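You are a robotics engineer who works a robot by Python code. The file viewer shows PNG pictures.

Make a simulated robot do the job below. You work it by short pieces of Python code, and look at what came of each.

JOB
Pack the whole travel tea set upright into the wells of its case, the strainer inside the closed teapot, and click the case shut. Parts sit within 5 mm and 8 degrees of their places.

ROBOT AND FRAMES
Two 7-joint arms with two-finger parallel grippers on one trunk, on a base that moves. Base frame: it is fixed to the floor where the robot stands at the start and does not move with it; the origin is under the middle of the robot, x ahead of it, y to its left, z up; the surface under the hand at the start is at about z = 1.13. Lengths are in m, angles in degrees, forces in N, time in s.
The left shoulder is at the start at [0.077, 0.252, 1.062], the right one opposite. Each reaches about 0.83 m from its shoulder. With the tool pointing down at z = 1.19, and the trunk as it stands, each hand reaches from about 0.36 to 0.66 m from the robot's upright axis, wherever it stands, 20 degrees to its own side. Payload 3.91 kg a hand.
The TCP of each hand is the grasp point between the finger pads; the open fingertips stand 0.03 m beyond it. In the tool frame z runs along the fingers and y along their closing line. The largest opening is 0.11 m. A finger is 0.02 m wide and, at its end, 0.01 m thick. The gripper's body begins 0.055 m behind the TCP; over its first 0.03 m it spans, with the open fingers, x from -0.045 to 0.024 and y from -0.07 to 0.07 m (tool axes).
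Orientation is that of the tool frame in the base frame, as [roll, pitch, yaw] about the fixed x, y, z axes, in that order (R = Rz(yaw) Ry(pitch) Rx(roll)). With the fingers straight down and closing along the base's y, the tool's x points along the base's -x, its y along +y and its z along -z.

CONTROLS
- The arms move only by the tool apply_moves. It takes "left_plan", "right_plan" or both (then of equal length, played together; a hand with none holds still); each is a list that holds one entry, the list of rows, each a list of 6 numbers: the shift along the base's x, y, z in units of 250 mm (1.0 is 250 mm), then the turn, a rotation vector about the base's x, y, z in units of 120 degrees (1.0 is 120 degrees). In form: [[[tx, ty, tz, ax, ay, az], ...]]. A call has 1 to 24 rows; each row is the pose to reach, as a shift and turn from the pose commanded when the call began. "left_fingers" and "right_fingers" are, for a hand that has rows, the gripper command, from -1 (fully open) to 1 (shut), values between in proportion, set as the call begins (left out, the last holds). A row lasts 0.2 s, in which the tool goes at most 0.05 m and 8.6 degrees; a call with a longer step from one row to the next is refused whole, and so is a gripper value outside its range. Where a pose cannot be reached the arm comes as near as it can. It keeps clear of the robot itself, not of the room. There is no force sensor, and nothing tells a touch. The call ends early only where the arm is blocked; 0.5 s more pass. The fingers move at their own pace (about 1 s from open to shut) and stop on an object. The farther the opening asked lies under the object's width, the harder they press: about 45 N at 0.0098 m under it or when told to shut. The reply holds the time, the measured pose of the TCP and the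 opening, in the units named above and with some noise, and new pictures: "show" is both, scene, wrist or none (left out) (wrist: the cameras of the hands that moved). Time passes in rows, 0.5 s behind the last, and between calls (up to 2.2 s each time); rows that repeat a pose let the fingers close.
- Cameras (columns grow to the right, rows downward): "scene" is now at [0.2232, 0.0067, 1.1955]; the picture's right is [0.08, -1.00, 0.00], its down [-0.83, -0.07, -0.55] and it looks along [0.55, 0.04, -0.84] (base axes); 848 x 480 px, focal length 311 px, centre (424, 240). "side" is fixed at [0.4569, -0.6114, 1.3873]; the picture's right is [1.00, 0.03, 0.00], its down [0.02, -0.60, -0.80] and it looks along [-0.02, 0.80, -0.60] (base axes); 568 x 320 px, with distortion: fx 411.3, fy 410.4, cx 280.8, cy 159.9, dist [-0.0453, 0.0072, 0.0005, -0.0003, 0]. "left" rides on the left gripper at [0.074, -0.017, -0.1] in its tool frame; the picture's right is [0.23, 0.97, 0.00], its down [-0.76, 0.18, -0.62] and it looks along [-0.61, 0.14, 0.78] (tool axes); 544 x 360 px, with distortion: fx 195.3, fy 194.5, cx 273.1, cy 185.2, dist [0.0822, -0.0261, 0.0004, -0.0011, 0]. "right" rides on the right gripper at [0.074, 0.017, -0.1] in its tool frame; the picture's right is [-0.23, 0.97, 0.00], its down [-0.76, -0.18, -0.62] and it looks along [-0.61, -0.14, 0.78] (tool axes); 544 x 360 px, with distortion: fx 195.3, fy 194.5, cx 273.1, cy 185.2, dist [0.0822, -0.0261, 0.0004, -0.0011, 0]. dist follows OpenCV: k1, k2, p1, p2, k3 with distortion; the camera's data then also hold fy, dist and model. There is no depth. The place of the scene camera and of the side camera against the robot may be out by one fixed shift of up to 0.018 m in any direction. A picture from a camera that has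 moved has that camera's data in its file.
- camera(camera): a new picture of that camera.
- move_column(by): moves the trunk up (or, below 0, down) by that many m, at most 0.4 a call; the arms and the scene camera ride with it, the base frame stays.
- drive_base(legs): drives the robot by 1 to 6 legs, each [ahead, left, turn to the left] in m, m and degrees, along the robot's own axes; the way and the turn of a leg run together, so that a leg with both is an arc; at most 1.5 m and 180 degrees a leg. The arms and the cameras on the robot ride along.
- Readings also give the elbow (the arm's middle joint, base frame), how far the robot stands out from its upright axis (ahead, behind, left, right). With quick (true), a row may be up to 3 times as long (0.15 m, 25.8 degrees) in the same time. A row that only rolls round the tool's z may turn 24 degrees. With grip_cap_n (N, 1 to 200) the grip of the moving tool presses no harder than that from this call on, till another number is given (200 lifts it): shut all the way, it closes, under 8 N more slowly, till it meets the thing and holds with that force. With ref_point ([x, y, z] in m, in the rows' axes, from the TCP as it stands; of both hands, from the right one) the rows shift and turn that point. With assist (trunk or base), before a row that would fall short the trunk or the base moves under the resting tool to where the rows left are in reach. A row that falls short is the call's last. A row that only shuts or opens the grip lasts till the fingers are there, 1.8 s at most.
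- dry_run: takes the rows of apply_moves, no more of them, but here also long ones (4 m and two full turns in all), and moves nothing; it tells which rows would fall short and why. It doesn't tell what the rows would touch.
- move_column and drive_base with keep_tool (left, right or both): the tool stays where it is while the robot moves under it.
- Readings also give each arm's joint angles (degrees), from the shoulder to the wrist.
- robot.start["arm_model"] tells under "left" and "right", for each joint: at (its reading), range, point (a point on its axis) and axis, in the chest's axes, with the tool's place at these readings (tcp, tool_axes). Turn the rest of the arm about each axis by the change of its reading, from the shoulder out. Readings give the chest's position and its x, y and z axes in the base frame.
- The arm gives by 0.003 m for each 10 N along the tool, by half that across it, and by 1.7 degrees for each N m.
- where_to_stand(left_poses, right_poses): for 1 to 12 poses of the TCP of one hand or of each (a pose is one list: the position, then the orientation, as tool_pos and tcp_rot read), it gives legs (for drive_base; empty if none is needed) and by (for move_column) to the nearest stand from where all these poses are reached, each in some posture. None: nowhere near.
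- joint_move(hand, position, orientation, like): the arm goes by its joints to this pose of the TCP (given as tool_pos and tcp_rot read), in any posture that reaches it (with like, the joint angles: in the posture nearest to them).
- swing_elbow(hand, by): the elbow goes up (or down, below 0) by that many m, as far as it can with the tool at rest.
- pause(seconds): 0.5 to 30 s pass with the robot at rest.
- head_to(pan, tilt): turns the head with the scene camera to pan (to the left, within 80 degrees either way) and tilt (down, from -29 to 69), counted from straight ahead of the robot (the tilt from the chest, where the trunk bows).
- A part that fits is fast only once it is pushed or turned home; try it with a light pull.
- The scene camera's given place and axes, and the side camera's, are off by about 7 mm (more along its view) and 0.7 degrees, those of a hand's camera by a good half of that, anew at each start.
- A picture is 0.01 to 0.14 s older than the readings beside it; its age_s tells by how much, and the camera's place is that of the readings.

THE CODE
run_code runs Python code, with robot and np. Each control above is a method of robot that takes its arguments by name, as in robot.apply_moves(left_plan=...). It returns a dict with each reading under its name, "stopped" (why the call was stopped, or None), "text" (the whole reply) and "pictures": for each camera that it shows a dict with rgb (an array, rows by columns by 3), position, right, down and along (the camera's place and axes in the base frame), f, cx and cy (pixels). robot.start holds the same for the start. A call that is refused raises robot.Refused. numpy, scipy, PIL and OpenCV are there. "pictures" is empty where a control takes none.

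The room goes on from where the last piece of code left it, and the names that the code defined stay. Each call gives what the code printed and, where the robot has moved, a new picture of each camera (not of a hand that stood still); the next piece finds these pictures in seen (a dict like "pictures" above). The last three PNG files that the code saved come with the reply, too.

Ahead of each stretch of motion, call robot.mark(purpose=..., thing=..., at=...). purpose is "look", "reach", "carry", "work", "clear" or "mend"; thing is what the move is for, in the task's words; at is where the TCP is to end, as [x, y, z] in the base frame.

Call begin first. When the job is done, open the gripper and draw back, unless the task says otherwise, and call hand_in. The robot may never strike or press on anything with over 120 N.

Request:
begin()

```text
The code runs in /workdir/runs/start0.
t: 0.0
left_tool_pos: [0.3657, 0.2316, 1.0789]
left_tcp_rot: [-180.0, 0.1, -179.9]
left_width: 0.11
left_joint angles: [10.9, 132.9, 50.2, 123.7, 133.9, -83.6, 57.9]
left_elbow: [0.1799, 0.4786, 1.2805]
right_tool_pos: [0.428, -0.0605, 1.152]
right_tcp_rot: [180.0, 0.0, 179.9]
right_width: 0.1096
right_joint angles: [145.6, 18.3, -69.7, 92.1, -64.3, 114.9, -96.3]
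right_elbow: [0.3727, -0.3289, 1.2009]
trunk travel left (down, up): [-0.325, 0.189]
robot x, y, heading: [-0.0028, 0.0016, 0.0]
stands out: [0.477, 0.311, 0.557, 0.401]
chest position: [0.0605, -0.0005, 1.0728]
chest axes: [[0.8457, 0.0, -0.5337], [0.0, 1.0, 0.0], [0.5337, 0.0, 0.8457]]
head pan, tilt: [4.6, 56.6]
at 0 s; pictures: scene, right, left, side
```

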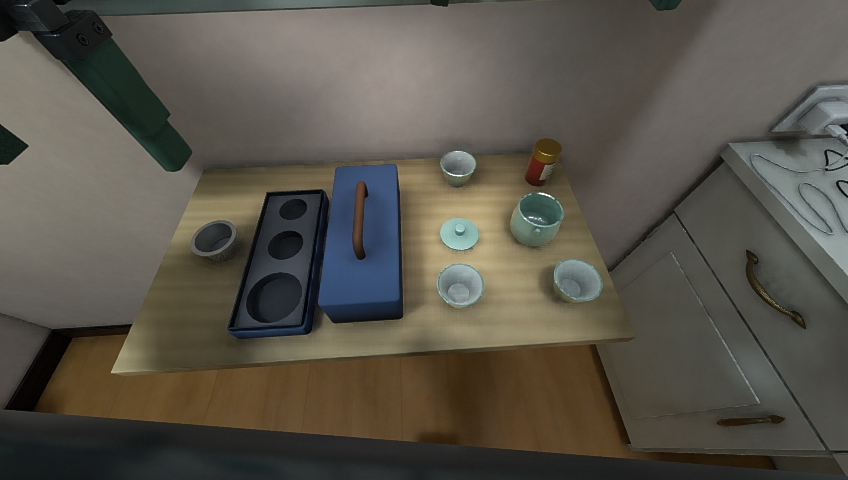

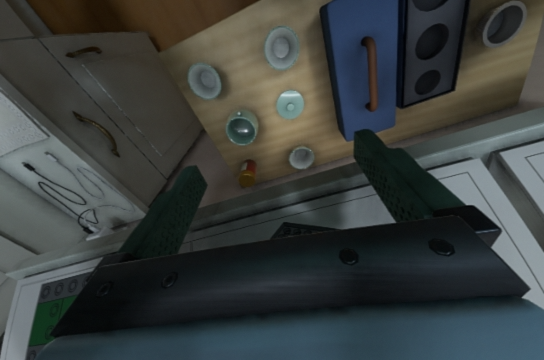

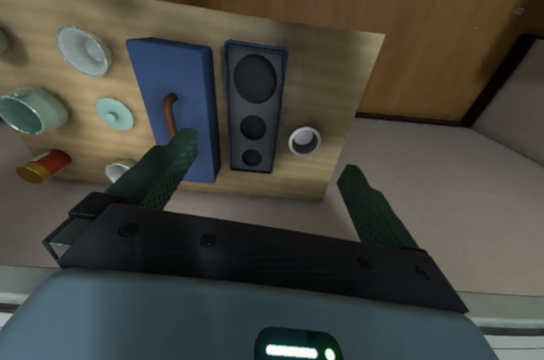

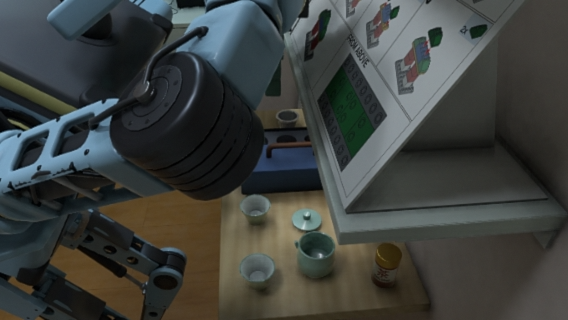

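```python
from PIL import Image
import cv2, json
S=robot.start
print(S.keys())
for k,v in S['pictures'].items():
    print(k,{a:(b if a!='rgb' else b.shape) for a,b in v.items()})
print(S['arm_model'])
def up(img,box,s,name):
    im=Image.fromarray(img).crop(box)
    im=im.resize((int(im.width*s),int(im.height*s)),Image.LANCZOS); im.save(name)
P0=S['pictures']
up(P0['scene']['rgb'],(170,130,420,360),4.5,'a.png')
up(P0['scene']['rgb'],(400,120,650,350),4.5,'b.png')
up(P0['side']['rgb'],(180,90,460,320),4,'c.png')
```

```text
dict_keys(['stopped', 'text', 't', 'left_tool_pos', 'left_tcp_rot', 'left_width', 'left_joint angles', 'left_elbow', 'right_tool_pos', 'right_tcp_rot', 'right_width', 'right_joint angles', 'right_elbow', 'trunk travel left (down, up)', 'robot x, y, heading', 'stands out', 'chest position', 'chest axes', 'head pan, tilt', 'pictures', 'arm_model'])
scene {'position': array([0.2232, 0.0067, 1.1955]), 'right': array([ 0.0795, -0.9968,  0.    ]), 'down': array([-0.8325, -0.0664, -0.5501]), 'along': array([ 0.5484,  0.0437, -0.8351]), 'f': 310.6, 'cx': 424.0, 'cy': 240.0, 'age_s': 0.046, 'rgb': (480, 848, 3)}
right {'position': array([ 0.3564, -0.0449,  1.2533]), 'right': array([2.271e-01, 9.738e-01, 5.000e-04]), 'down': array([ 0.7617, -0.178 ,  0.623 ]), 'along': array([ 0.6068, -0.1412, -0.7822]), 'f': 195.3, 'cx': 273.1, 'cy': 185.2, 'fy': 194.5, 'dist': array([ 0.0822, -0.0261,  0.0004, -0.0011,  0.    ]), 'model': 'radial', 'age_s': 0.05, 'rgb': (360, 544, 3)}
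left {'position': array([0.2923, 0.2135, 1.1783]), 'right': array([-2.267e-01,  9.739e-01, -4.000e-04]), 'down': array([0.7614, 0.1775, 0.6234]), 'along': array([ 0.6073,  0.1411, -0.7819]), 'f': 195.3, 'cx': 273.1, 'cy': 185.2, 'fy': 194.5, 'dist': array([ 0.0822, -0.0261,  0.0004, -0.0011,  0.    ]), 'model': 'radial', 'age_s': 0.045, 'rgb': (360, 544, 3)}
side {'position': array([ 0.4569, -0.6114,  1.3873]), 'right': array([0.9996, 0.0291, 0.    ]), 'down': array([ 0.0176, -0.6042, -0.7967]), 'along': array([-0.0232,  0.7963, -0.6044]), 'f': 411.3, 'cx': 280.8, 'cy': 159.9, 'fy': 410.4, 'dist': array([-0.0453,  0.0072,  0.0005, -0.0003,  0.    ]), 'model': 'radial', 'age_s': 0.03, 'rgb': (320, 568, 3)}
{'left': {'at': [10.93, 132.92, 50.17, 123.73, 133.86, -83.64, 57.95], 'range': [[-66.0, 170.0], [-23.0, 147.0], [-147.0, 147.0], [2.0, 144.0], [-164.0, 164.0], [-115.0, 115.0], [-172.0, 172.0]], 'point': [[0.02, 0.182, 0.0], [0.02, 0.252, 0.0], [0.0071, 0.3251, 0.0668], [-0.0073, 0.48, 0.2427], [0.0479, 0.4069, 0.2892], [0.1536, 0.2311, 0.3287], [0.183, 0.231, 0.2822]], 'axis': [[0.0, -1.0, 0.0], [0.9819, 0.0, 0.1896], [0.1291, -0.7323, -0.6686], [0.843, 0.4361, -0.3149], [-0.506, 0.8416, -0.1889], [-0.7158, -0.5319, -0.4524], [-0.5344, 0.0002, 0.8452]], 'slides': [False, False, False, False, False, False, False], 'tcp': [0.2552, 0.231, 0.1681], 'tool_axes': [[-0.8452, -0.0015, -0.5344], [-0.0011, 1.0, -0.0009], [0.5344, -0.0002, -0.8452]]}, 'right': {'at': [145.63, 18.28, -69.65, 92.13, -64.33, 114.91, -96.27], 'range': [[-66.0, 170.0], [-23.0, 147.0], [-147.0, 147.0], [2.0, 144.0], [-164.0, 164.0], [-115.0, 115.0], [-172.0, 172.0]], 'point': [[0.02, -0.182, 0.0], [0.02, -0.252, 0.0], [0.0735, -0.2833, 0.0782], [0.1948, -0.3297, 0.274], [0.1969, -0.2495, 0.3382], [0.1675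, -0.0612, 0.4238], [0.1968, -0.0612, 0.3773]], 'axis': [[0.0, -1.0, 0.0], [0.8254, 0.0, -0.5646], [0.5361, -0.3137, 0.7837], [-0.8355, -0.3301, 0.4393], [-0.1408, 0.9013, 0.4096], [-0.8407, 0.1097, -0.5303], [0.5335, 0.0004, -0.8458]], 'slides': [False, False, False, False, False, False, False], 'tcp': [0.2688, -0.0612, 0.2631], 'tool_axes': [[-0.8458, 0.0005, -0.5335], [0.0002, 1.0, 0.0006], [0.5335, 0.0004, -0.8458]]}}
at 0 s; pictures: a.png, b.png, c.png
```

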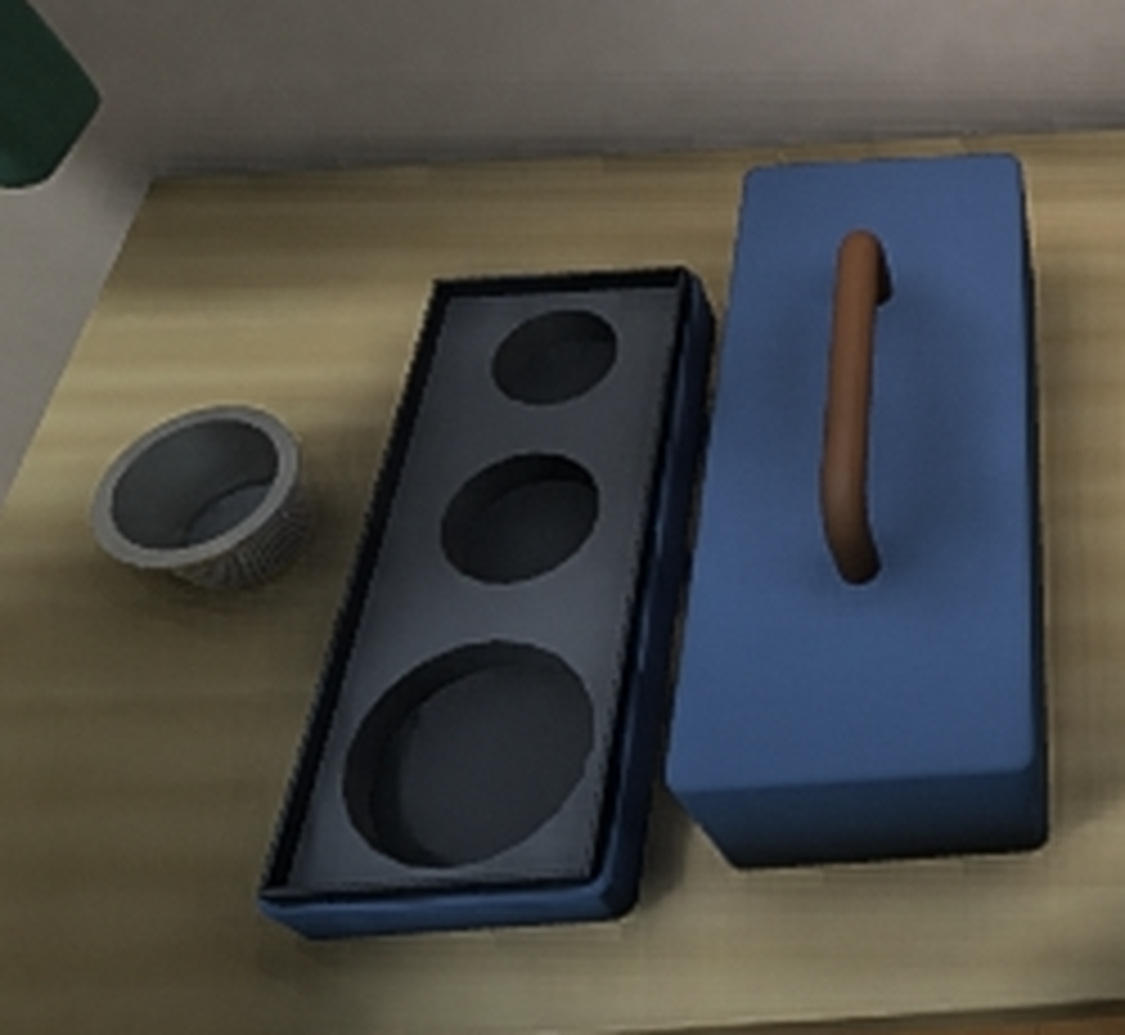

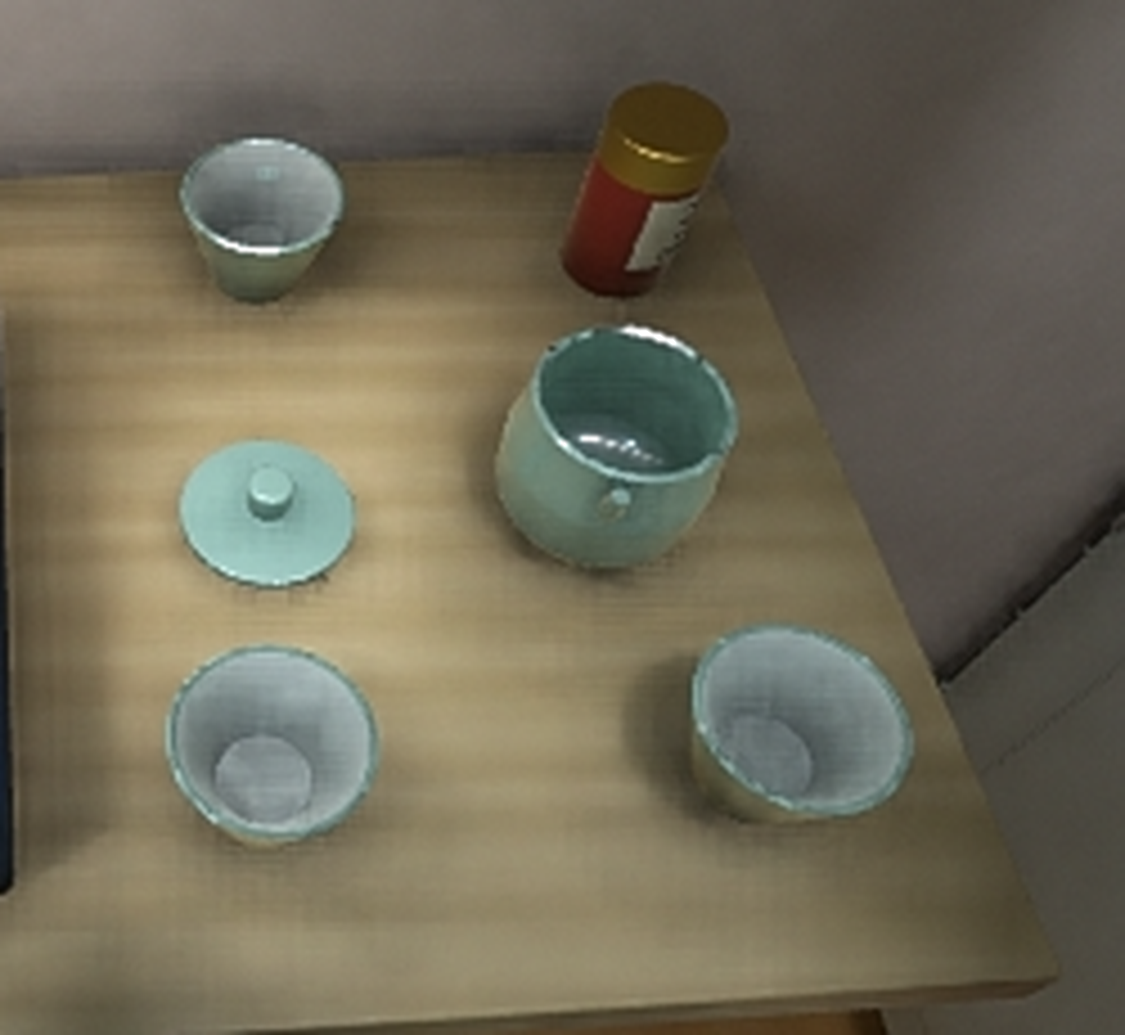

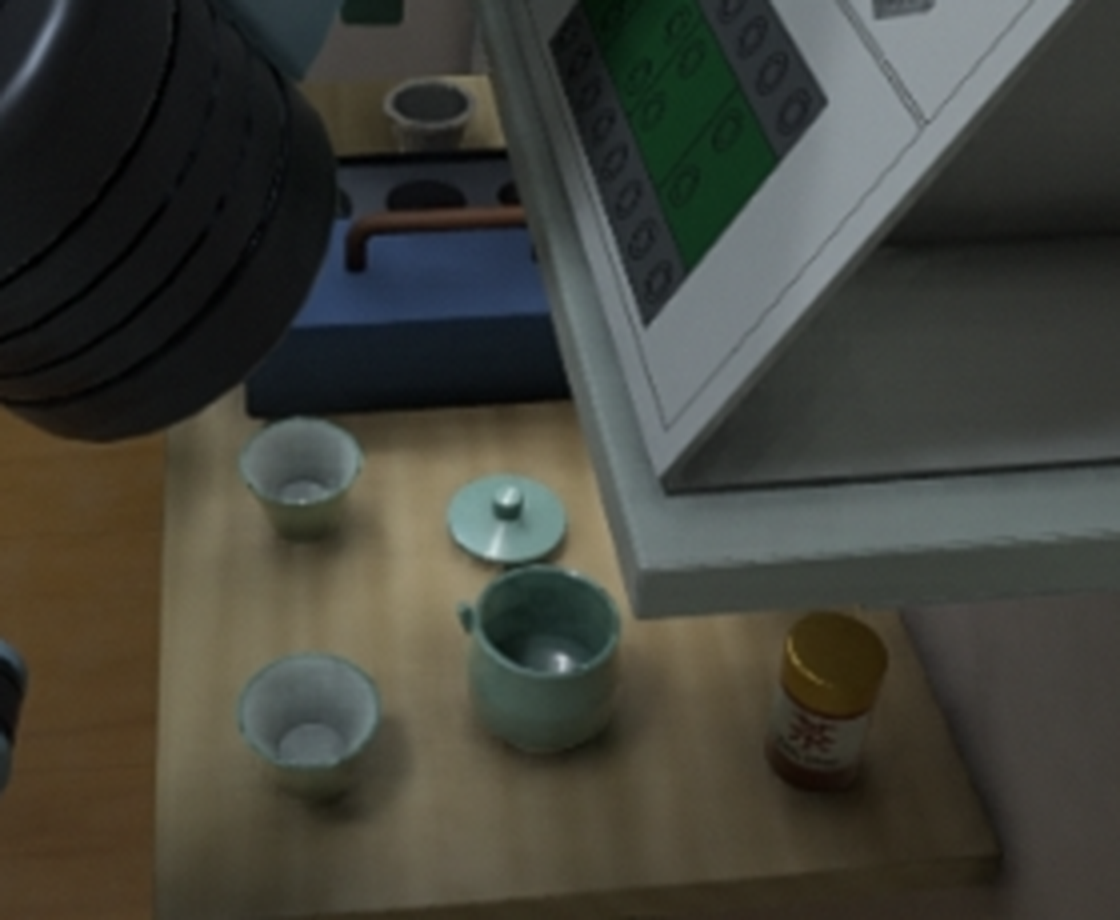

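```python
from scipy.spatial.transform import Rotation as Rot
from scipy.optimize import least_squares
def Rc(c): return np.array([c['right'],c['down'],c['along']],float)
def Kof(c): return np.array([[c['f'],0,c['cx']],[0,c.get('fy',c['f']),c['cy']],[0,0,1.]])
def Dof(c): return np.array(c.get('dist',np.zeros(5)),float)
def proj(c,P):
    P=np.atleast_2d(np.array(P,float))
    X=(P-c['position'])@Rc(c).T
    x=X[:,0]/X[:,2]; y=X[:,1]/X[:,2]
    k1,k2,p1,p2,k3=Dof(c); r2=x*x+y*y
    g=1+k1*r2+k2*r2*r2+k3*r2**3
    xd=x*g+2*p1*x*y+p2*(r2+2*x*x); yd=y*g+p1*(r2+2*y*y)+2*p2*x*y
    return np.c_[c['f']*xd+c['cx'],c.get('fy',c['f'])*yd+c['cy']]
def ray(c,uv):
    uv=np.atleast_2d(np.array(uv,float))
    n=cv2.undistortPointsIter(uv.reshape(-1,1,2),Kof(c),Dof(c),None,None,(cv2.TERM_CRITERIA_COUNT|cv2.TERM_CRITERIA_EPS,100,1e-9)).reshape(-1,2)
    d=np.c_[n,np.ones(len(n))]@Rc(c)
    return d/np.linalg.norm(d,axis=1,keepdims=True)
def onz(c,uv,z):
    d=ray(c,uv); t=(z-c['position'][2])/d[:,2]
    return c['position']+d*t[:,None]
def tri(obs):
    A=np.zeros((3,3)); b=np.zeros(3)
    for c,uv in obs:
        d=ray(c,uv)[0]; M=np.eye(3)-np.outer(d,d); A+=M; b+=M@c['position']
    p=np.linalg.solve(A,b)
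    return p,[np.round(proj(c,p)[0]-uv,1) for c,uv in obs]
np.set_printoptions(precision=4,suppress=True,linewidth=150)
up(P0['right']['rgb'],(160,0,544,210),3.5,'a.png')
up(P0['left']['rgb'],(0,0,400,220),3.5,'b.png')
up(P0['side']['rgb'],(0,0,568,320),2.5,'c.png')
```

```text
at 0 s; pictures: a.png, b.png, c.png
```

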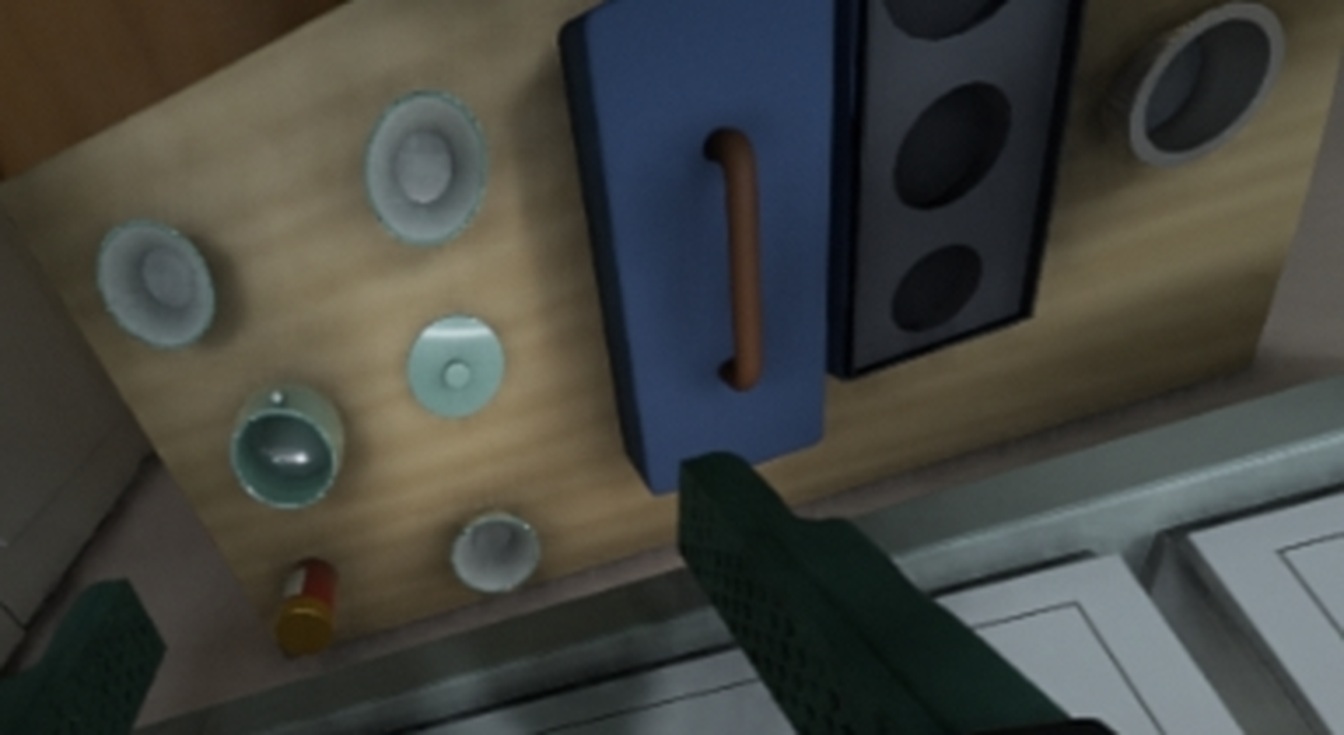

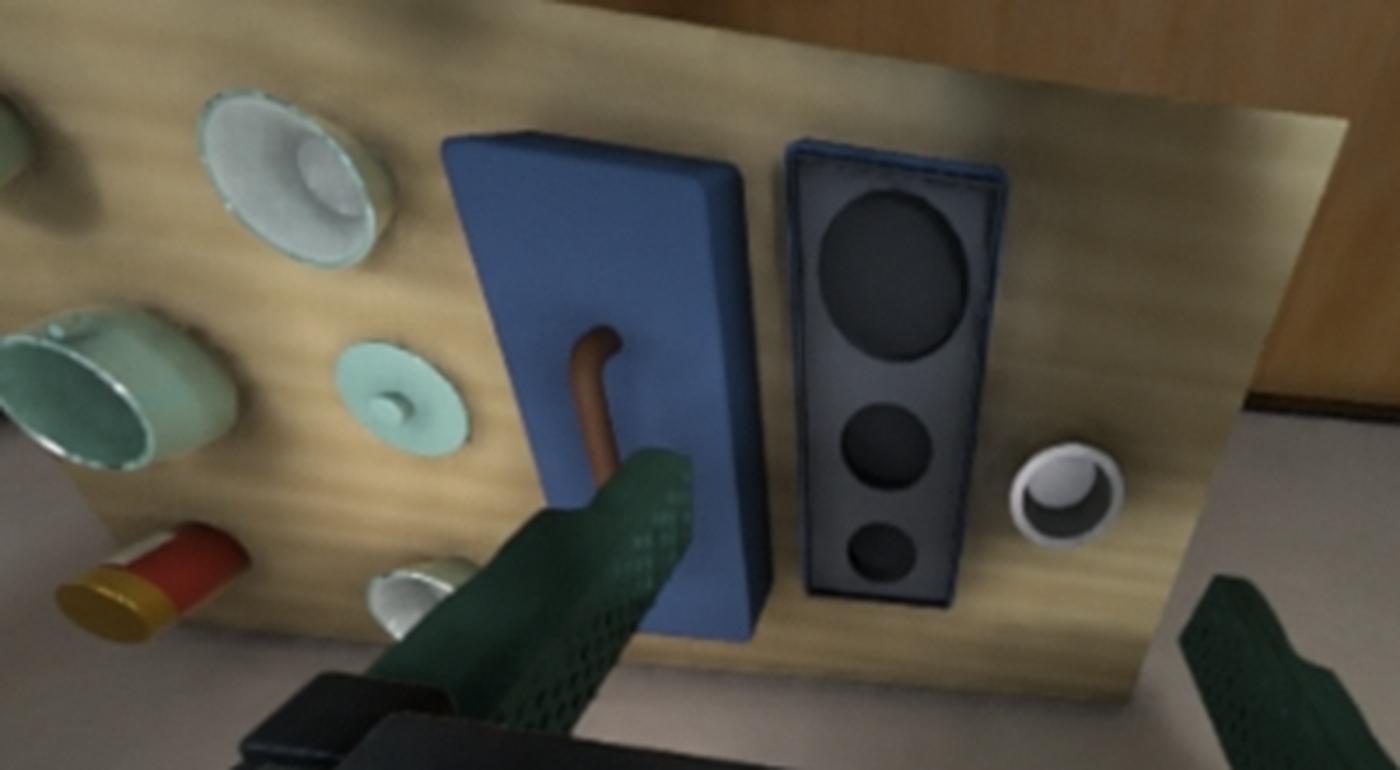

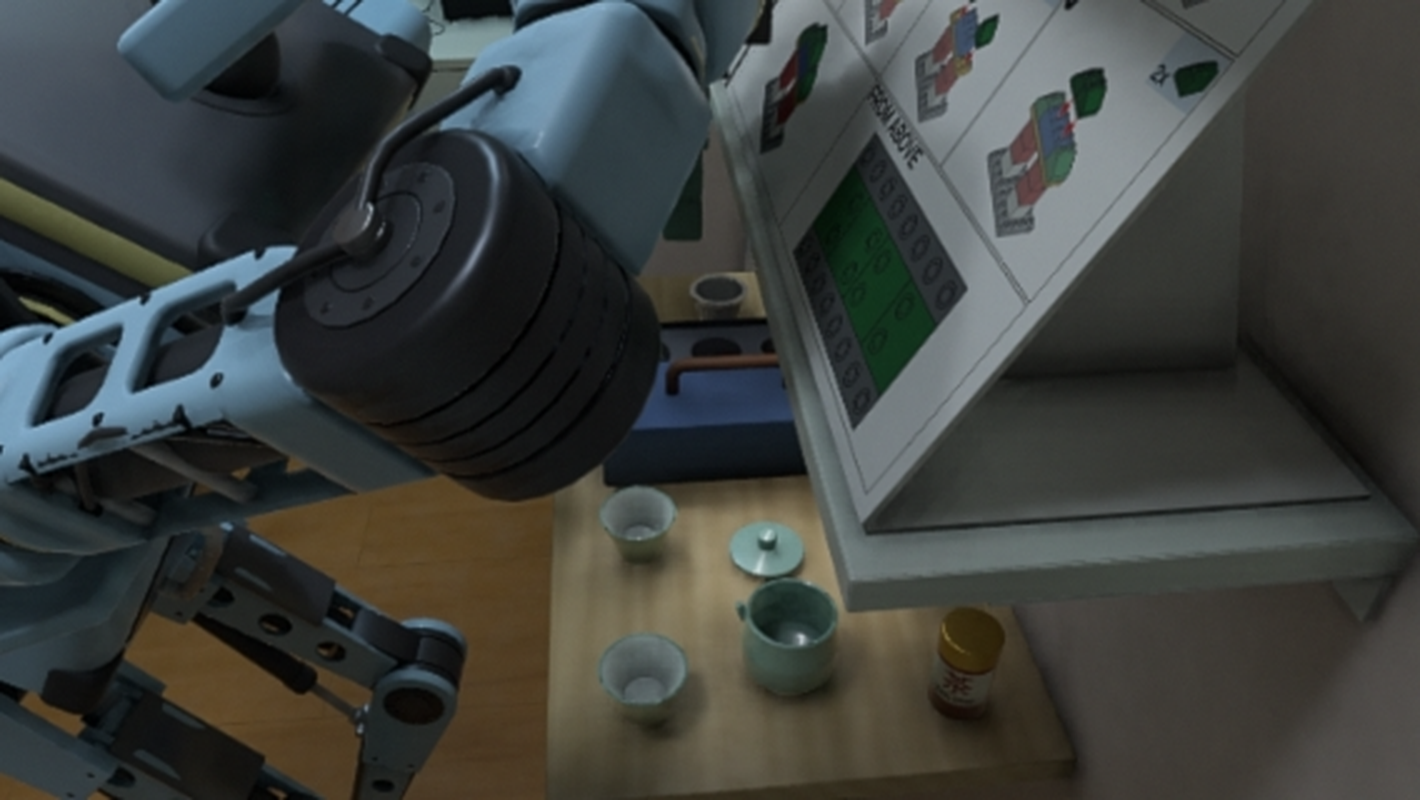

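```python
sc,rc,lc,sd=P0['scene'],P0['right'],P0['left'],P0['side']
def sa(x,y): return (170+x/4.5,130+y/4.5)
def sb(x,y): return (400+x/4.5,120+y/4.5)
def ra(x,y): return (160+x/3.5,y/3.5)
def la(x,y): return (x/3.5,y/3.5)
def da(x,y): return (180+x/4,90+y/4)
F={
'knob':[(sc,sb(270,487)),(rc,ra(457,375)),(lc,la(387,410)),(sd,da(508,497))],
'caddytop':[(sc,sb(667,122)),(rc,ra(304,630)),(lc,la(103,612)),(sd,da(835,650))],
'cupA':[(sc,sb(272,742)),(rc,ra(426,167)),(lc,la(288,178)),(sd,da(301,462))],
'cupB':[(sc,sb(802,720)),(rc,ra(156,285)),(sd,da(309,710))],
'cupC':[(sc,sb(263,196)),(rc,ra(496,552))],
'pot':[(sc,sb(636,403)),(rc,ra(286,457)),(lc,la(72,402)),(sd,da(547,621))],
'potlid':[(sc,sb(268,513)),(rc,ra(456,366)),(lc,la(402,398)),(sd,da(507,519))],
'strainer':[(sc,sa(197,487)),(rc,ra(1206,85)),(lc,la(1066,495)),(sd,da(428,102))],
'wellS':[(sc,sa(555,357)),(rc,ra(937,288)),(lc,la(882,551))],
'wellM':[(sc,sa(520,518)),(rc,ra(952,146)),(lc,la(886,446)),(sd,da(427,197))],
'wellL':[(sc,sa(468,754)),(lc,la(894,275))],
'tabNL':[(sc,(111.5,372)),(lc,la(1348,120))],
'tabFL':[(sc,sa(152,178)),(rc,ra(1255,368)),(lc,la(1130,700))],
'baseFL':[(sc,sa(435,281)),(rc,ra(1032,317)),(lc,la(951,606))],
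'baseFR':[(sc,sa(686,268)),(rc,ra(846,378)),(lc,la(808,596))],
'baseNL':[(sc,sa(262,893)),(lc,la(1001,178))],
'baseNR':[(sc,sa(601,884)),(lc,la(792,152))],
'lidNR':[(sc,sa(1034,765)),(lc,la(443,143))],
'lidNL':[(sc,sa(668,787)),(lc,la(706,178))],
'lidFR':[(sc,sa(1017,156)),(rc,ra(652,492))],
'lidFL':[(sc,sa(747,170)),(rc,ra(823,440)),(lc,la(751,640))],
}
for k,o in F.items():
    p,e=tri(o); print(k,p,e)
```

```text
knob [ 0.4911 -0.0341  0.8194] [array([5.9, 2.7]), array([ 1.8, -1.6]), array([2.8, 3.5]), array([-0.1, -1.1])]
caddytop [ 0.6192 -0.1673  0.8694] [array([7.9, 3.5]), array([ 1.8, -1.8]), array([3.7, 4.4]), array([ 0.1, -2. ])]
cupA [ 0.3893 -0.0329  0.8384] [array([5.7, 3.8]), array([ 2.4, -0.5]), array([3.1, 4.8]), array([-0.7, -0.9])]
cupB [ 0.4083 -0.1814  0.8391] [array([6.4, 3.3]), array([3.5, 0.2]), array([ 1.6, -0.8])]
cupC [ 0.616  -0.0258  0.8325] [array([3.8, 1.2]), array([2.7, 0.2])]
pot [ 0.5039 -0.1434  0.8547] [array([6.3, 4.4]), array([ 1.7, -1.3]), array([3.4, 5.3]), array([-0.1, -1.3])]
potlid [ 0.4906 -0.0346  0.805 ] [array([5.6, 2.7]), array([ 1.3, -1.3]), array([3.1, 3.7]), array([-0.4, -1.2])]
strainer [0.4435 0.3149 0.8323] [array([ 4.6, -1.1]), array([-0.9, -0.6]), array([2.2, 0.9]), array([-1. , -0.6])]
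wellS [0.5033 0.2204 0.8316] [array([ 3.7, -0.7]), array([ 1.7, -2.9]), array([1.1, 1.4])]
wellM [0.4435 0.2142 0.8249] [array([ 4.6, -0.4]), array([ 0.5, -0.6]), array([2.1, 1.9]), array([-1.6, -0.3])]
wellL [0.3585 0.2014 0.8397] [array([ 0.1, -0.1]), array([ 0.1, -0.1])]
tabNL [0.2666 0.3768 0.8061] [array([ 1.6, -1.4]), array([ 1.1, -1.3])]
tabFL [0.6007 0.4213 0.8083] [array([ 3.2, -2.5]), array([-0.5, -3.3]), array([1.7, 1.1])]
baseFL [0.5283 0.2678 0.8377] [array([ 3.8, -0.9]), array([ 1.6, -3. ]), array([1.1, 1.4])]
baseFR [0.54   0.1821 0.8376] [array([ 4.8, -0.3]), array([ 2.7, -2.3]), array([1.1, 1. ])]
baseNL [0.3153 0.237  0.8457] [array([-0. ,  0.1]), array([-0. ,  0.1])]
baseNR [0.3268 0.1555 0.8382] [array([ 0.1, -0.2]), array([ 0.1, -0.1])]
lidNR [0.3521 0.0443 0.8734] [array([-0.5,  1.3]), array([-0.3,  1.4])]
lidNL [0.3395 0.1318 0.8739] [array([-0.6,  1.1]), array([-0.4,  1.2])]
lidFR [0.583  0.0737 0.853 ] [array([3.6, 1.5]), array([2.9, 0.1])]
lidFL [0.5566 0.1574 0.8696] [array([ 4.8, -0.6]), array([ 2. , -3.1]), array([1.4, 1.8])]
at 0 s; pictures: none, as the robot has not moved
```

```python
def shot(cam,n=4):
    ims=[];cs=[]
    for i in range(n):
        r=robot.camera(camera=cam); c=r['pictures'][cam]; ims.append(c['rgb'].astype(float)); cs.append(c)
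    c=dict(cs[-1]); c['rgb']=np.clip(np.mean(ims,0)+.5,0,255).astype(np.uint8); c['flt']=np.mean(ims,0)
    for k in ['position','right','down','along']:
        c[k]=np.mean([q[k] for q in cs],0)
    c['name']=cam; c['read']={k:v for k,v in r.items() if k not in('pictures',)}
    c['spread']=np.std([q['position'] for q in cs],0)
    return c
V0={k:shot(k,5) for k in ['scene','right','left','side']}
for k,c in V0.items(): print(k,c['position'],c['spread'],c['along'])
print(V0['side']['read']['text'])
def upg(img,box,s,name,gamma=1.0):
    a=(255*(np.clip(img,0,255)/255.)**gamma).astype(np.uint8)
    im=Image.fromarray(a).crop(box)
    im=im.resize((int(im.width*s),int(im.height*s)),Image.BICUBIC); im.save(name)
upg(V0['scene']['flt'],(215,175,345,350),7,'a.png',0.6)
upg(V0['left']['flt'],(200,30,340,185),8,'b.png',0.6)
upg(V0['right']['flt'],(0,100,544,300),2.8,'c.png',0.7)
```

```text
scene [0.2232 0.0067 1.1955] [0. 0. 0.] [ 0.5484  0.0437 -0.8351]
right [ 0.3564 -0.0449  1.2533] [0. 0. 0.] [ 0.6068 -0.1412 -0.7822]
left [0.2923 0.2135 1.1783] [0. 0. 0.] [ 0.6073  0.1411 -0.7819]
side [ 0.4569 -0.6114  1.3873] [0. 0. 0.] [-0.0232  0.7963 -0.6044]
taken
at 0 s; pictures: a.png, b.png, c.png
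```

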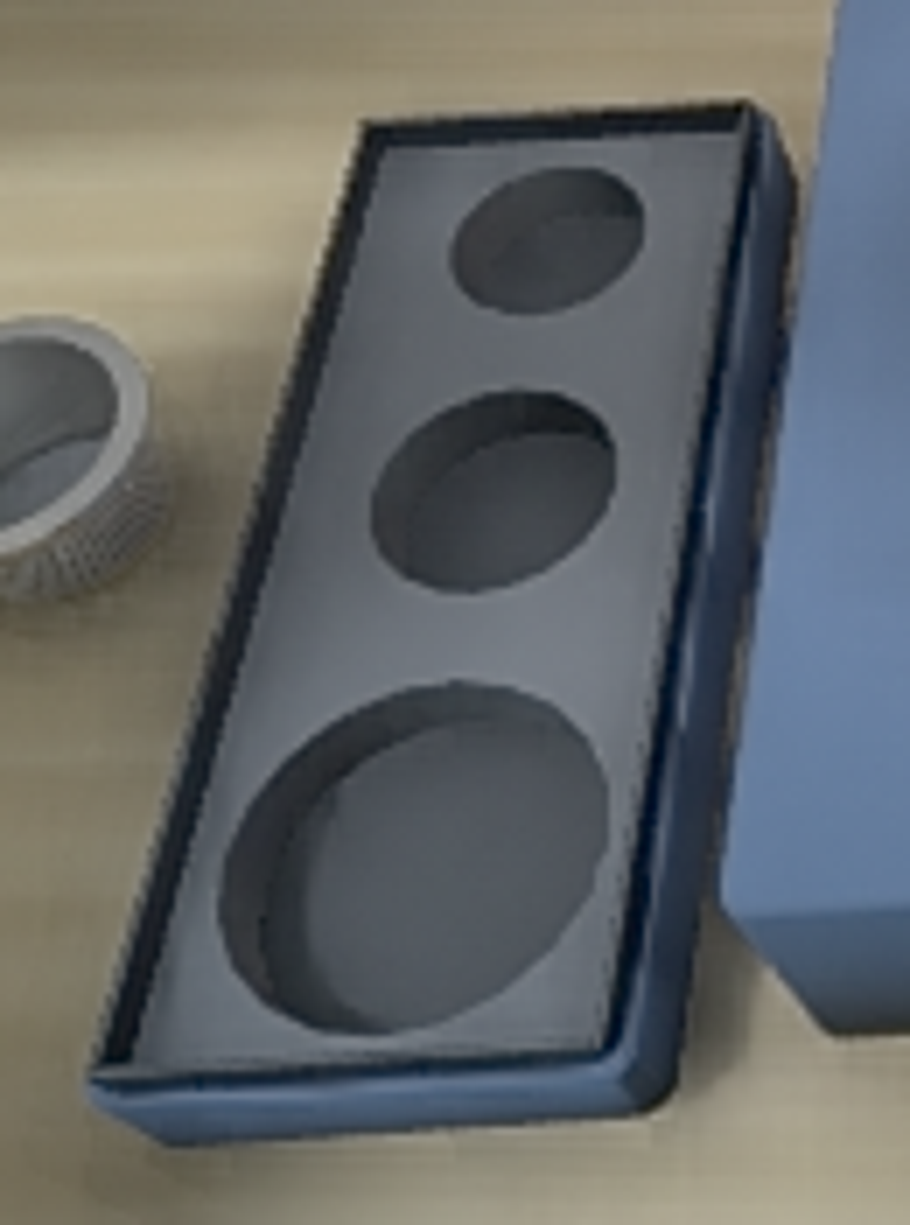

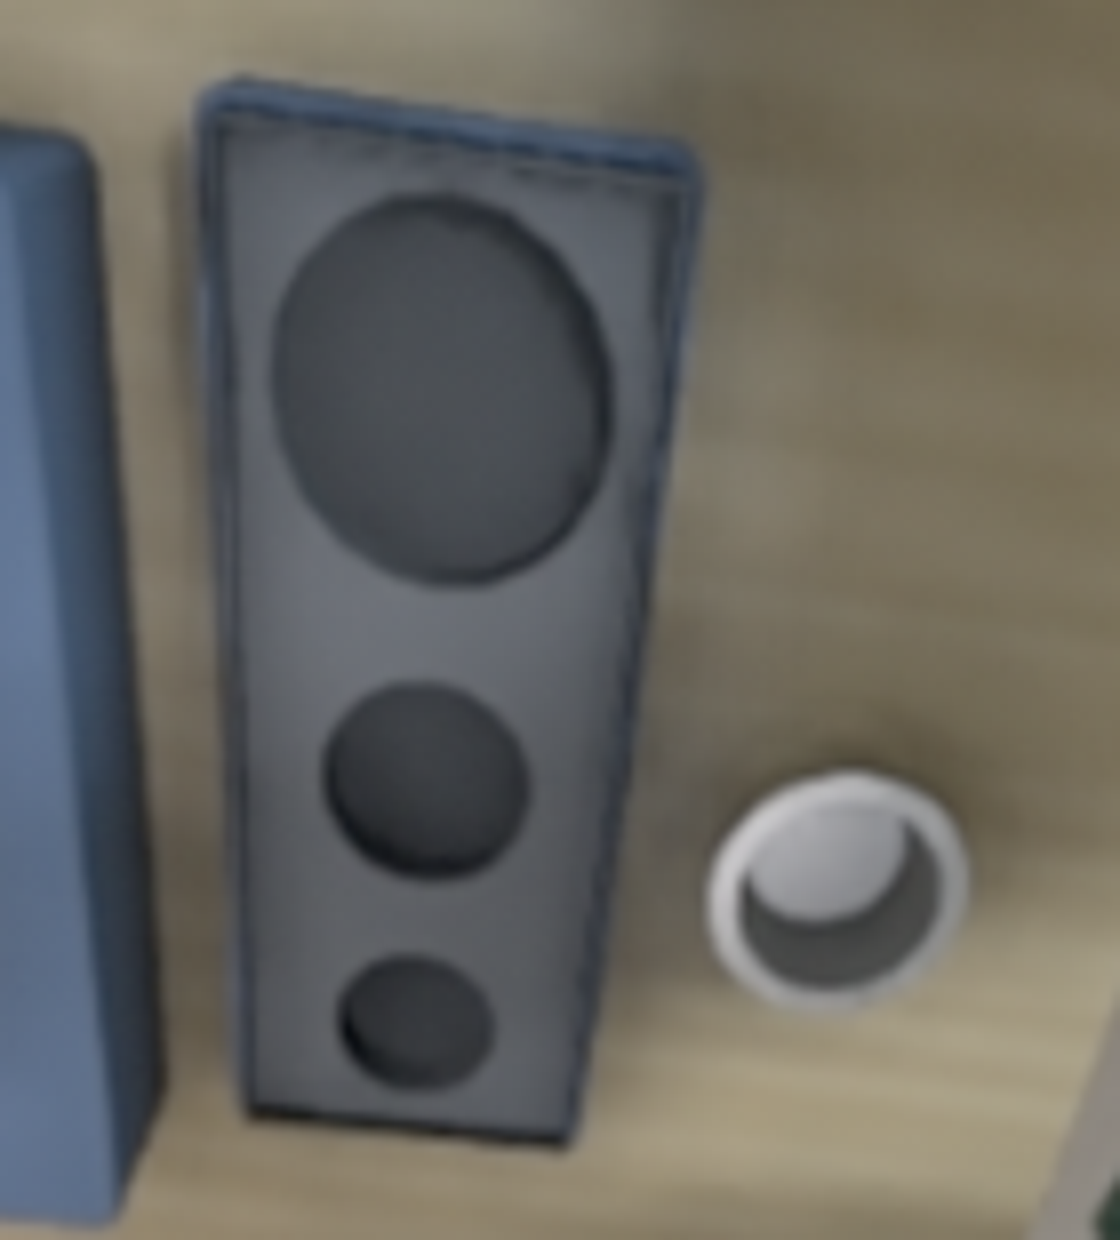

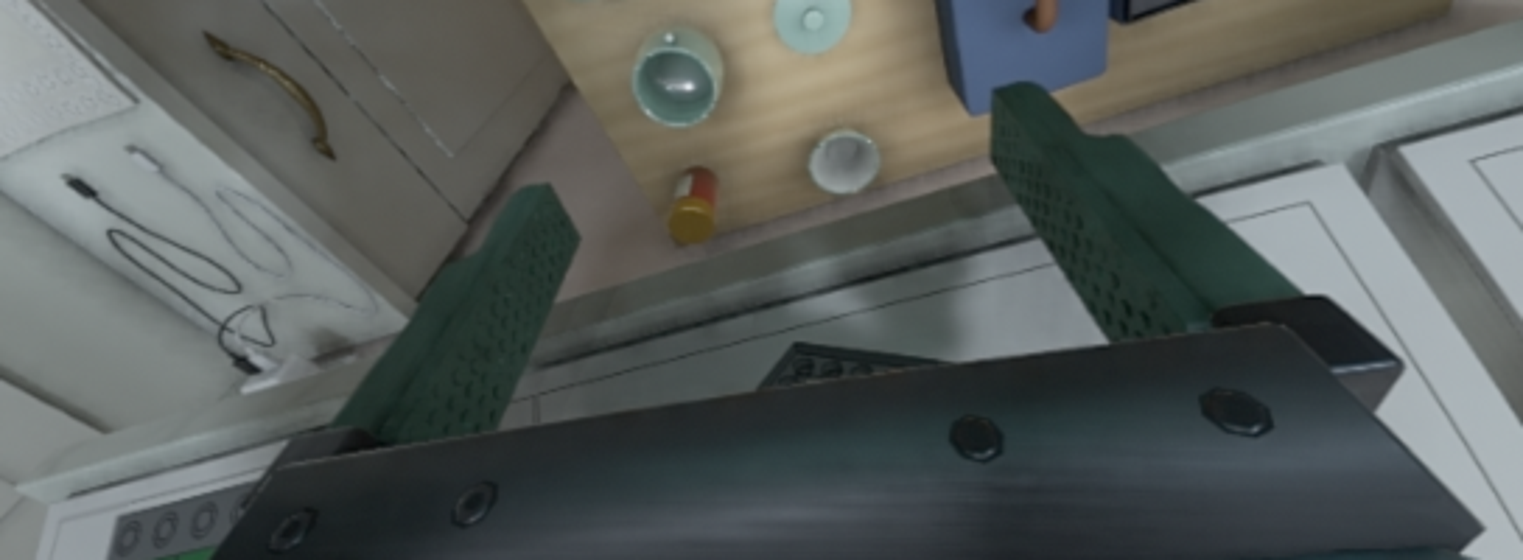

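```python
def corr(c,x):
    d=dict(c); R=Rc(c)  # rows = cam axes in base
    R2=Rot.from_rotvec(x[:3]).as_matrix().T@R
    d['right'],d['down'],d['along']=R2
    d['position']=np.array(c['position'])+R.T@x[3:6]
    return d
names=['scene','right','left','side']
nm={id(sc):'scene',id(rc):'right',id(lc):'left',id(sd):'side'}
SIG={'scene':[np.radians(.5)]*3+[.010]*3,'side':[np.radians(.5)]*3+[.010]*3,'left':[np.radians(.3)]*3+[.003]*3,'right':[np.radians(.3)]*3+[.003]*3}
keys=[k for k in F if k not in('lidFR',)]
x0=np.r_[np.zeros(24),np.concatenate([tri(F[k])[0] for k in keys])]
def res(x):
    cs={n:corr(P0[n],x[6*i:6*i+6]) for i,n in enumerate(names)}
    r=[x[6*i:6*i+6]/SIG[n] for i,n in enumerate(names)]
    for j,k in enumerate(keys):
        p=x[24+3*j:27+3*j]
        for c,uv in F[k]: r.append((proj(cs[nm[id(c)]],p)[0]-uv)/0.6)
    return np.concatenate(r)
s=least_squares(res,x0,loss='soft_l1')
CAL={n:s.x[6*i:6*i+6] for i,n in enumerate(names)}
for n in names: print(n,np.degrees(CAL[n][:3]),CAL[n][3:]*1000, (corr(P0[n],CAL[n])['position']-P0[n]['position'])*1000)
cs={n:corr(P0[n],CAL[n]) for n in names}
PT={}
for k,o in F.items():
    p,e=tri([(cs[nm[id(c)]],uv) for c,uv in o]); PT[k]=p; print(k,p,e)
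```

```text
scene [ 0.2316 -0.0023  1.0768] [12.4314  5.6626 -4.1274] [ -5.9893 -12.948    0.3318]
right [ 0.1637 -0.2989  0.0668] [ 1.0065 -2.4176  3.2522] [ 0.3605  0.9513 -4.0496]
left [-0.0689  0.1351 -0.4227] [-0.1085  2.544  -1.9898] [0.7532 0.0651 3.1418]
side [-0.1297 -0.0821 -0.2187] [-1.3539 -1.688  -4.638 ] [-1.2755 -2.7127  4.148 ]
knob [ 0.49   -0.0387  0.8204] [array([ 0.2, -0. ]), array([ 0.1, -0.3]), array([-0.2, -0.2]), array([ 0.4, -0. ])]
caddytop [ 0.6178 -0.1721  0.8701] [array([0.4, 0. ]), array([ 0.1, -0.2]), array([0.1, 0.2]), array([ 0.1, -0.1])]
cupA [ 0.3882 -0.0374  0.8392] [array([-0. ,  0.2]), array([0.1, 0.5]), array([0. , 0.1]), array([-0.2, -0. ])]
cupB [ 0.404  -0.1857  0.84  ] [array([ 0.3, -0.3]), array([ 0.2, -0.2]), array([0. , 0.1])]
cupC [ 0.6038 -0.034   0.8426] [array([-0.1, -0. ]), array([-0.1, -0. ])]
pot [ 0.5023 -0.1479  0.8556] [array([-0.7,  0.3]), array([-0.4,  0. ]), array([-0.1,  0.4]), array([-0.1,  0. ])]
potlid [ 0.4895 -0.0392  0.8059] [array([0.1, 0. ]), array([-0.3, -0. ]), array([0.3, 0.1]), array([ 0. , -0.2])]
strainer [0.4436 0.3109 0.8331] [array([ 0.1, -0.1]), array([ 0.1, -0.1]), array([ 0. , -0.4]), array([ 0.3, -0.2])]
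wellS [0.5084 0.2187 0.8246] [array([-0.1, -0. ]), array([-0.1,  0. ]), array([-0.,  0.])]
wellM [0.4435 0.2102 0.8254] [array([-0.1, -0.5]), array([0.2, 0.2]), array([0., 0.]), array([-0.4,  0.3])]
wellL [0.3638 0.2004 0.824 ] [array([ 0., -0.]), array([0., 0.])]
tabNL [0.2677 0.3795 0.7988] [array([ 0.2, -0.1]), array([ 0.1, -0.1])]
tabFL [0.6085 0.4235 0.8014] [array([-0.2,  0.1]), array([-0.6, -0.5]), array([0. , 0.6])]
baseFL [0.5342 0.2671 0.8308] [array([-0. ,  0.3]), array([ 0.1, -0. ]), array([-0.1,  0.2])]
baseFR [0.5455 0.1794 0.8308] [array([0.5, 0.2]), array([0.8, 0.6]), array([-0.1, -0.6])]
baseNL [0.3181 0.2374 0.8325] [array([-0.3,  0.5]), array([-0.2,  0.5])]
baseNR [0.33   0.152  0.8231] [array([ 0.3, -0.6]), array([ 0.2, -0.5])]
lidNR [0.3566 0.0342 0.8577] [array([ 0.1, -0.3]), array([ 0.1, -0.2])]
lidNL [0.3435 0.1268 0.8592] [array([-0.2,  0.5]), array([-0.2,  0.5])]
lidFR [0.5708 0.0621 0.8657] [array([0.3, 0.1]), array([0.2, 0. ])]
lidFL [0.5624 0.154  0.8633] [array([-0. , -0.3]), array([-0.1, -0. ]), array([ 0.1, -0.1])]
at 0 s; pictures: none, as the robot has not moved
```

```python
from scipy.ndimage import map_coordinates, gaussian_filter
from PIL import ImageDraw
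def cal(v): return corr(v,CAL[v['name']])
def circ(cen,r,n=72,a0=0,a1=360,nrm=None):
    a=np.radians(np.linspace(a0,a1,n,endpoint=(a1-a0<360)))
    P=np.c_[r*np.cos(a),r*np.sin(a),0*a]
    if nrm is not None:
        nrm=np.array(nrm,float)/np.linalg.norm(nrm); ax=np.cross([0,0,1],nrm); s_=np.linalg.norm(ax)
        if s_>1e-9: P=Rot.from_rotvec(ax/s_*np.arctan2(s_,nrm[2])).apply(P)
    return P+np.array(cen)
def overlay(v,curves,box,s,name,gamma=0.7,pts=None,c=None,ret=False):
    c=c or cal(v); img=v.get('flt',v['rgb']).astype(float)
    a=(255*(np.clip(img,0,255)/255.)**gamma).astype(np.uint8)
    im=Image.fromarray(a).crop(box); im=im.resize((int(im.width*s),int(im.height*s)),Image.BICUBIC)
    d=ImageDraw.Draw(im); cols=['red','yellow','lime','cyan','magenta','orange']
    for i,P in enumerate(curves):
        uv=(proj(c,P)-box[:2])*s
        for u,w in uv: d.ellipse([u-1,w-1,u+1,w+1],fill=cols[i%6])
    if pts is not None:
        for u,w in (np.array(pts)-box[:2])*s: d.ellipse([u-1,w-1,u+1,w+1],fill='white')
    if ret: return im
    im.save(name)
def edges(v,P,w=2.5,mode='max',c=None,thr=2.0,closed=True):
    # P: 3D curve; search along image normal for colour step
    c=c or cal(v); uv=proj(c,P); img=v.get('flt',v['rgb']).astype(float)
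    t=(np.roll(uv,-1,0)-np.roll(uv,1,0)) if closed else np.gradient(uv,axis=0)
    t/=np.linalg.norm(t,axis=1,keepdims=True); n=np.c_[t[:,1],-t[:,0]]
    if closed and np.mean(np.sum(n*(uv-uv.mean(0)),1))<0: n=-n
    ss=np.arange(-w-1,w+1.01,0.1); out=[]
    H,W=img.shape[:2]
    for p,nn,tt in zip(uv,n,t):
        if not(2<p[0]<W-2 and 2<p[1]<H-2): continue
        prof=0
        for o in(-.7,0,.7):
            q=p+ss[:,None]*nn+o*tt
            prof=prof+np.stack([map_coordinates(img[...,k],[q[:,1]-.5,q[:,0]-.5],order=1,mode='nearest') for k in range(3)],1)/3
        g=np.gradient(gaussian_filter(prof,(5,0)),0.1,axis=0)
        if mode=='max': m=np.linalg.norm(g,axis=1)/1.73
        elif mode=='up': m=g.mean(1)
        elif mode=='down': m=-g.mean(1)
        elif mode=='wood': m=g@np.array([.7,0,-.7])
        else: m=g@np.array(mode)
        m2=m[10:-10]; i=np.argmax(m2)
        if 0<i<len(m2)-1 and m2[i]>thr: out.append(p+ss[10+i]*nn)
    return np.array(out).reshape(-1,2)
def cres(c,uv,cen,r):
    # pixel residual of edge points to horizontal circle
    if len(uv)==0: return np.zeros(0)
    Q=onz(c,uv,cen[2]); d=Q[:,:2]-cen[:2]; u=d/np.linalg.norm(d,axis=1,keepdims=True)
    Pn=np.c_[cen[:2]+r*u,np.full(len(u),cen[2])]; T=np.c_[-u[:,1],u[:,0],np.zeros(len(u))]
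    a=proj(c,Pn); b=proj(c,Pn+1e-4*T); t=b-a; t/=np.linalg.norm(t,axis=1,keepdims=True)
    return (uv-a)[:,0]*t[:,1]-(uv-a)[:,1]*t[:,0]
C={'cupA':[*PT['cupA'],.0315],'cupB':[*PT['cupB'],.0315],'cupC':[*PT['cupC'],.0315],'pot':[*PT['pot'],.031],'potlid':[*PT['potlid'],.030],
'strainer':[*PT['strainer'],.028],'wellS':[*PT['wellS'],.0205],'wellM':[*PT['wellM'],.023],'wellL':[*PT['wellL'],.037],'caddytop':[*PT['caddytop'],.02]}
C={k:np.array(v) for k,v in C.items()}
cur=[circ(v[:3],v[3],40) for v in C.values()]
overlay(V0['scene'],cur,(180,130,620,345),3.2,'a.png')
overlay(V0['right'],cur,(170,0,544,200),3.6,'b.png')
overlay(V0['left'],cur,(0,0,340,200),3.6,'c.png')
```

```text
at 0 s; pictures: a.png, b.png, c.png
```

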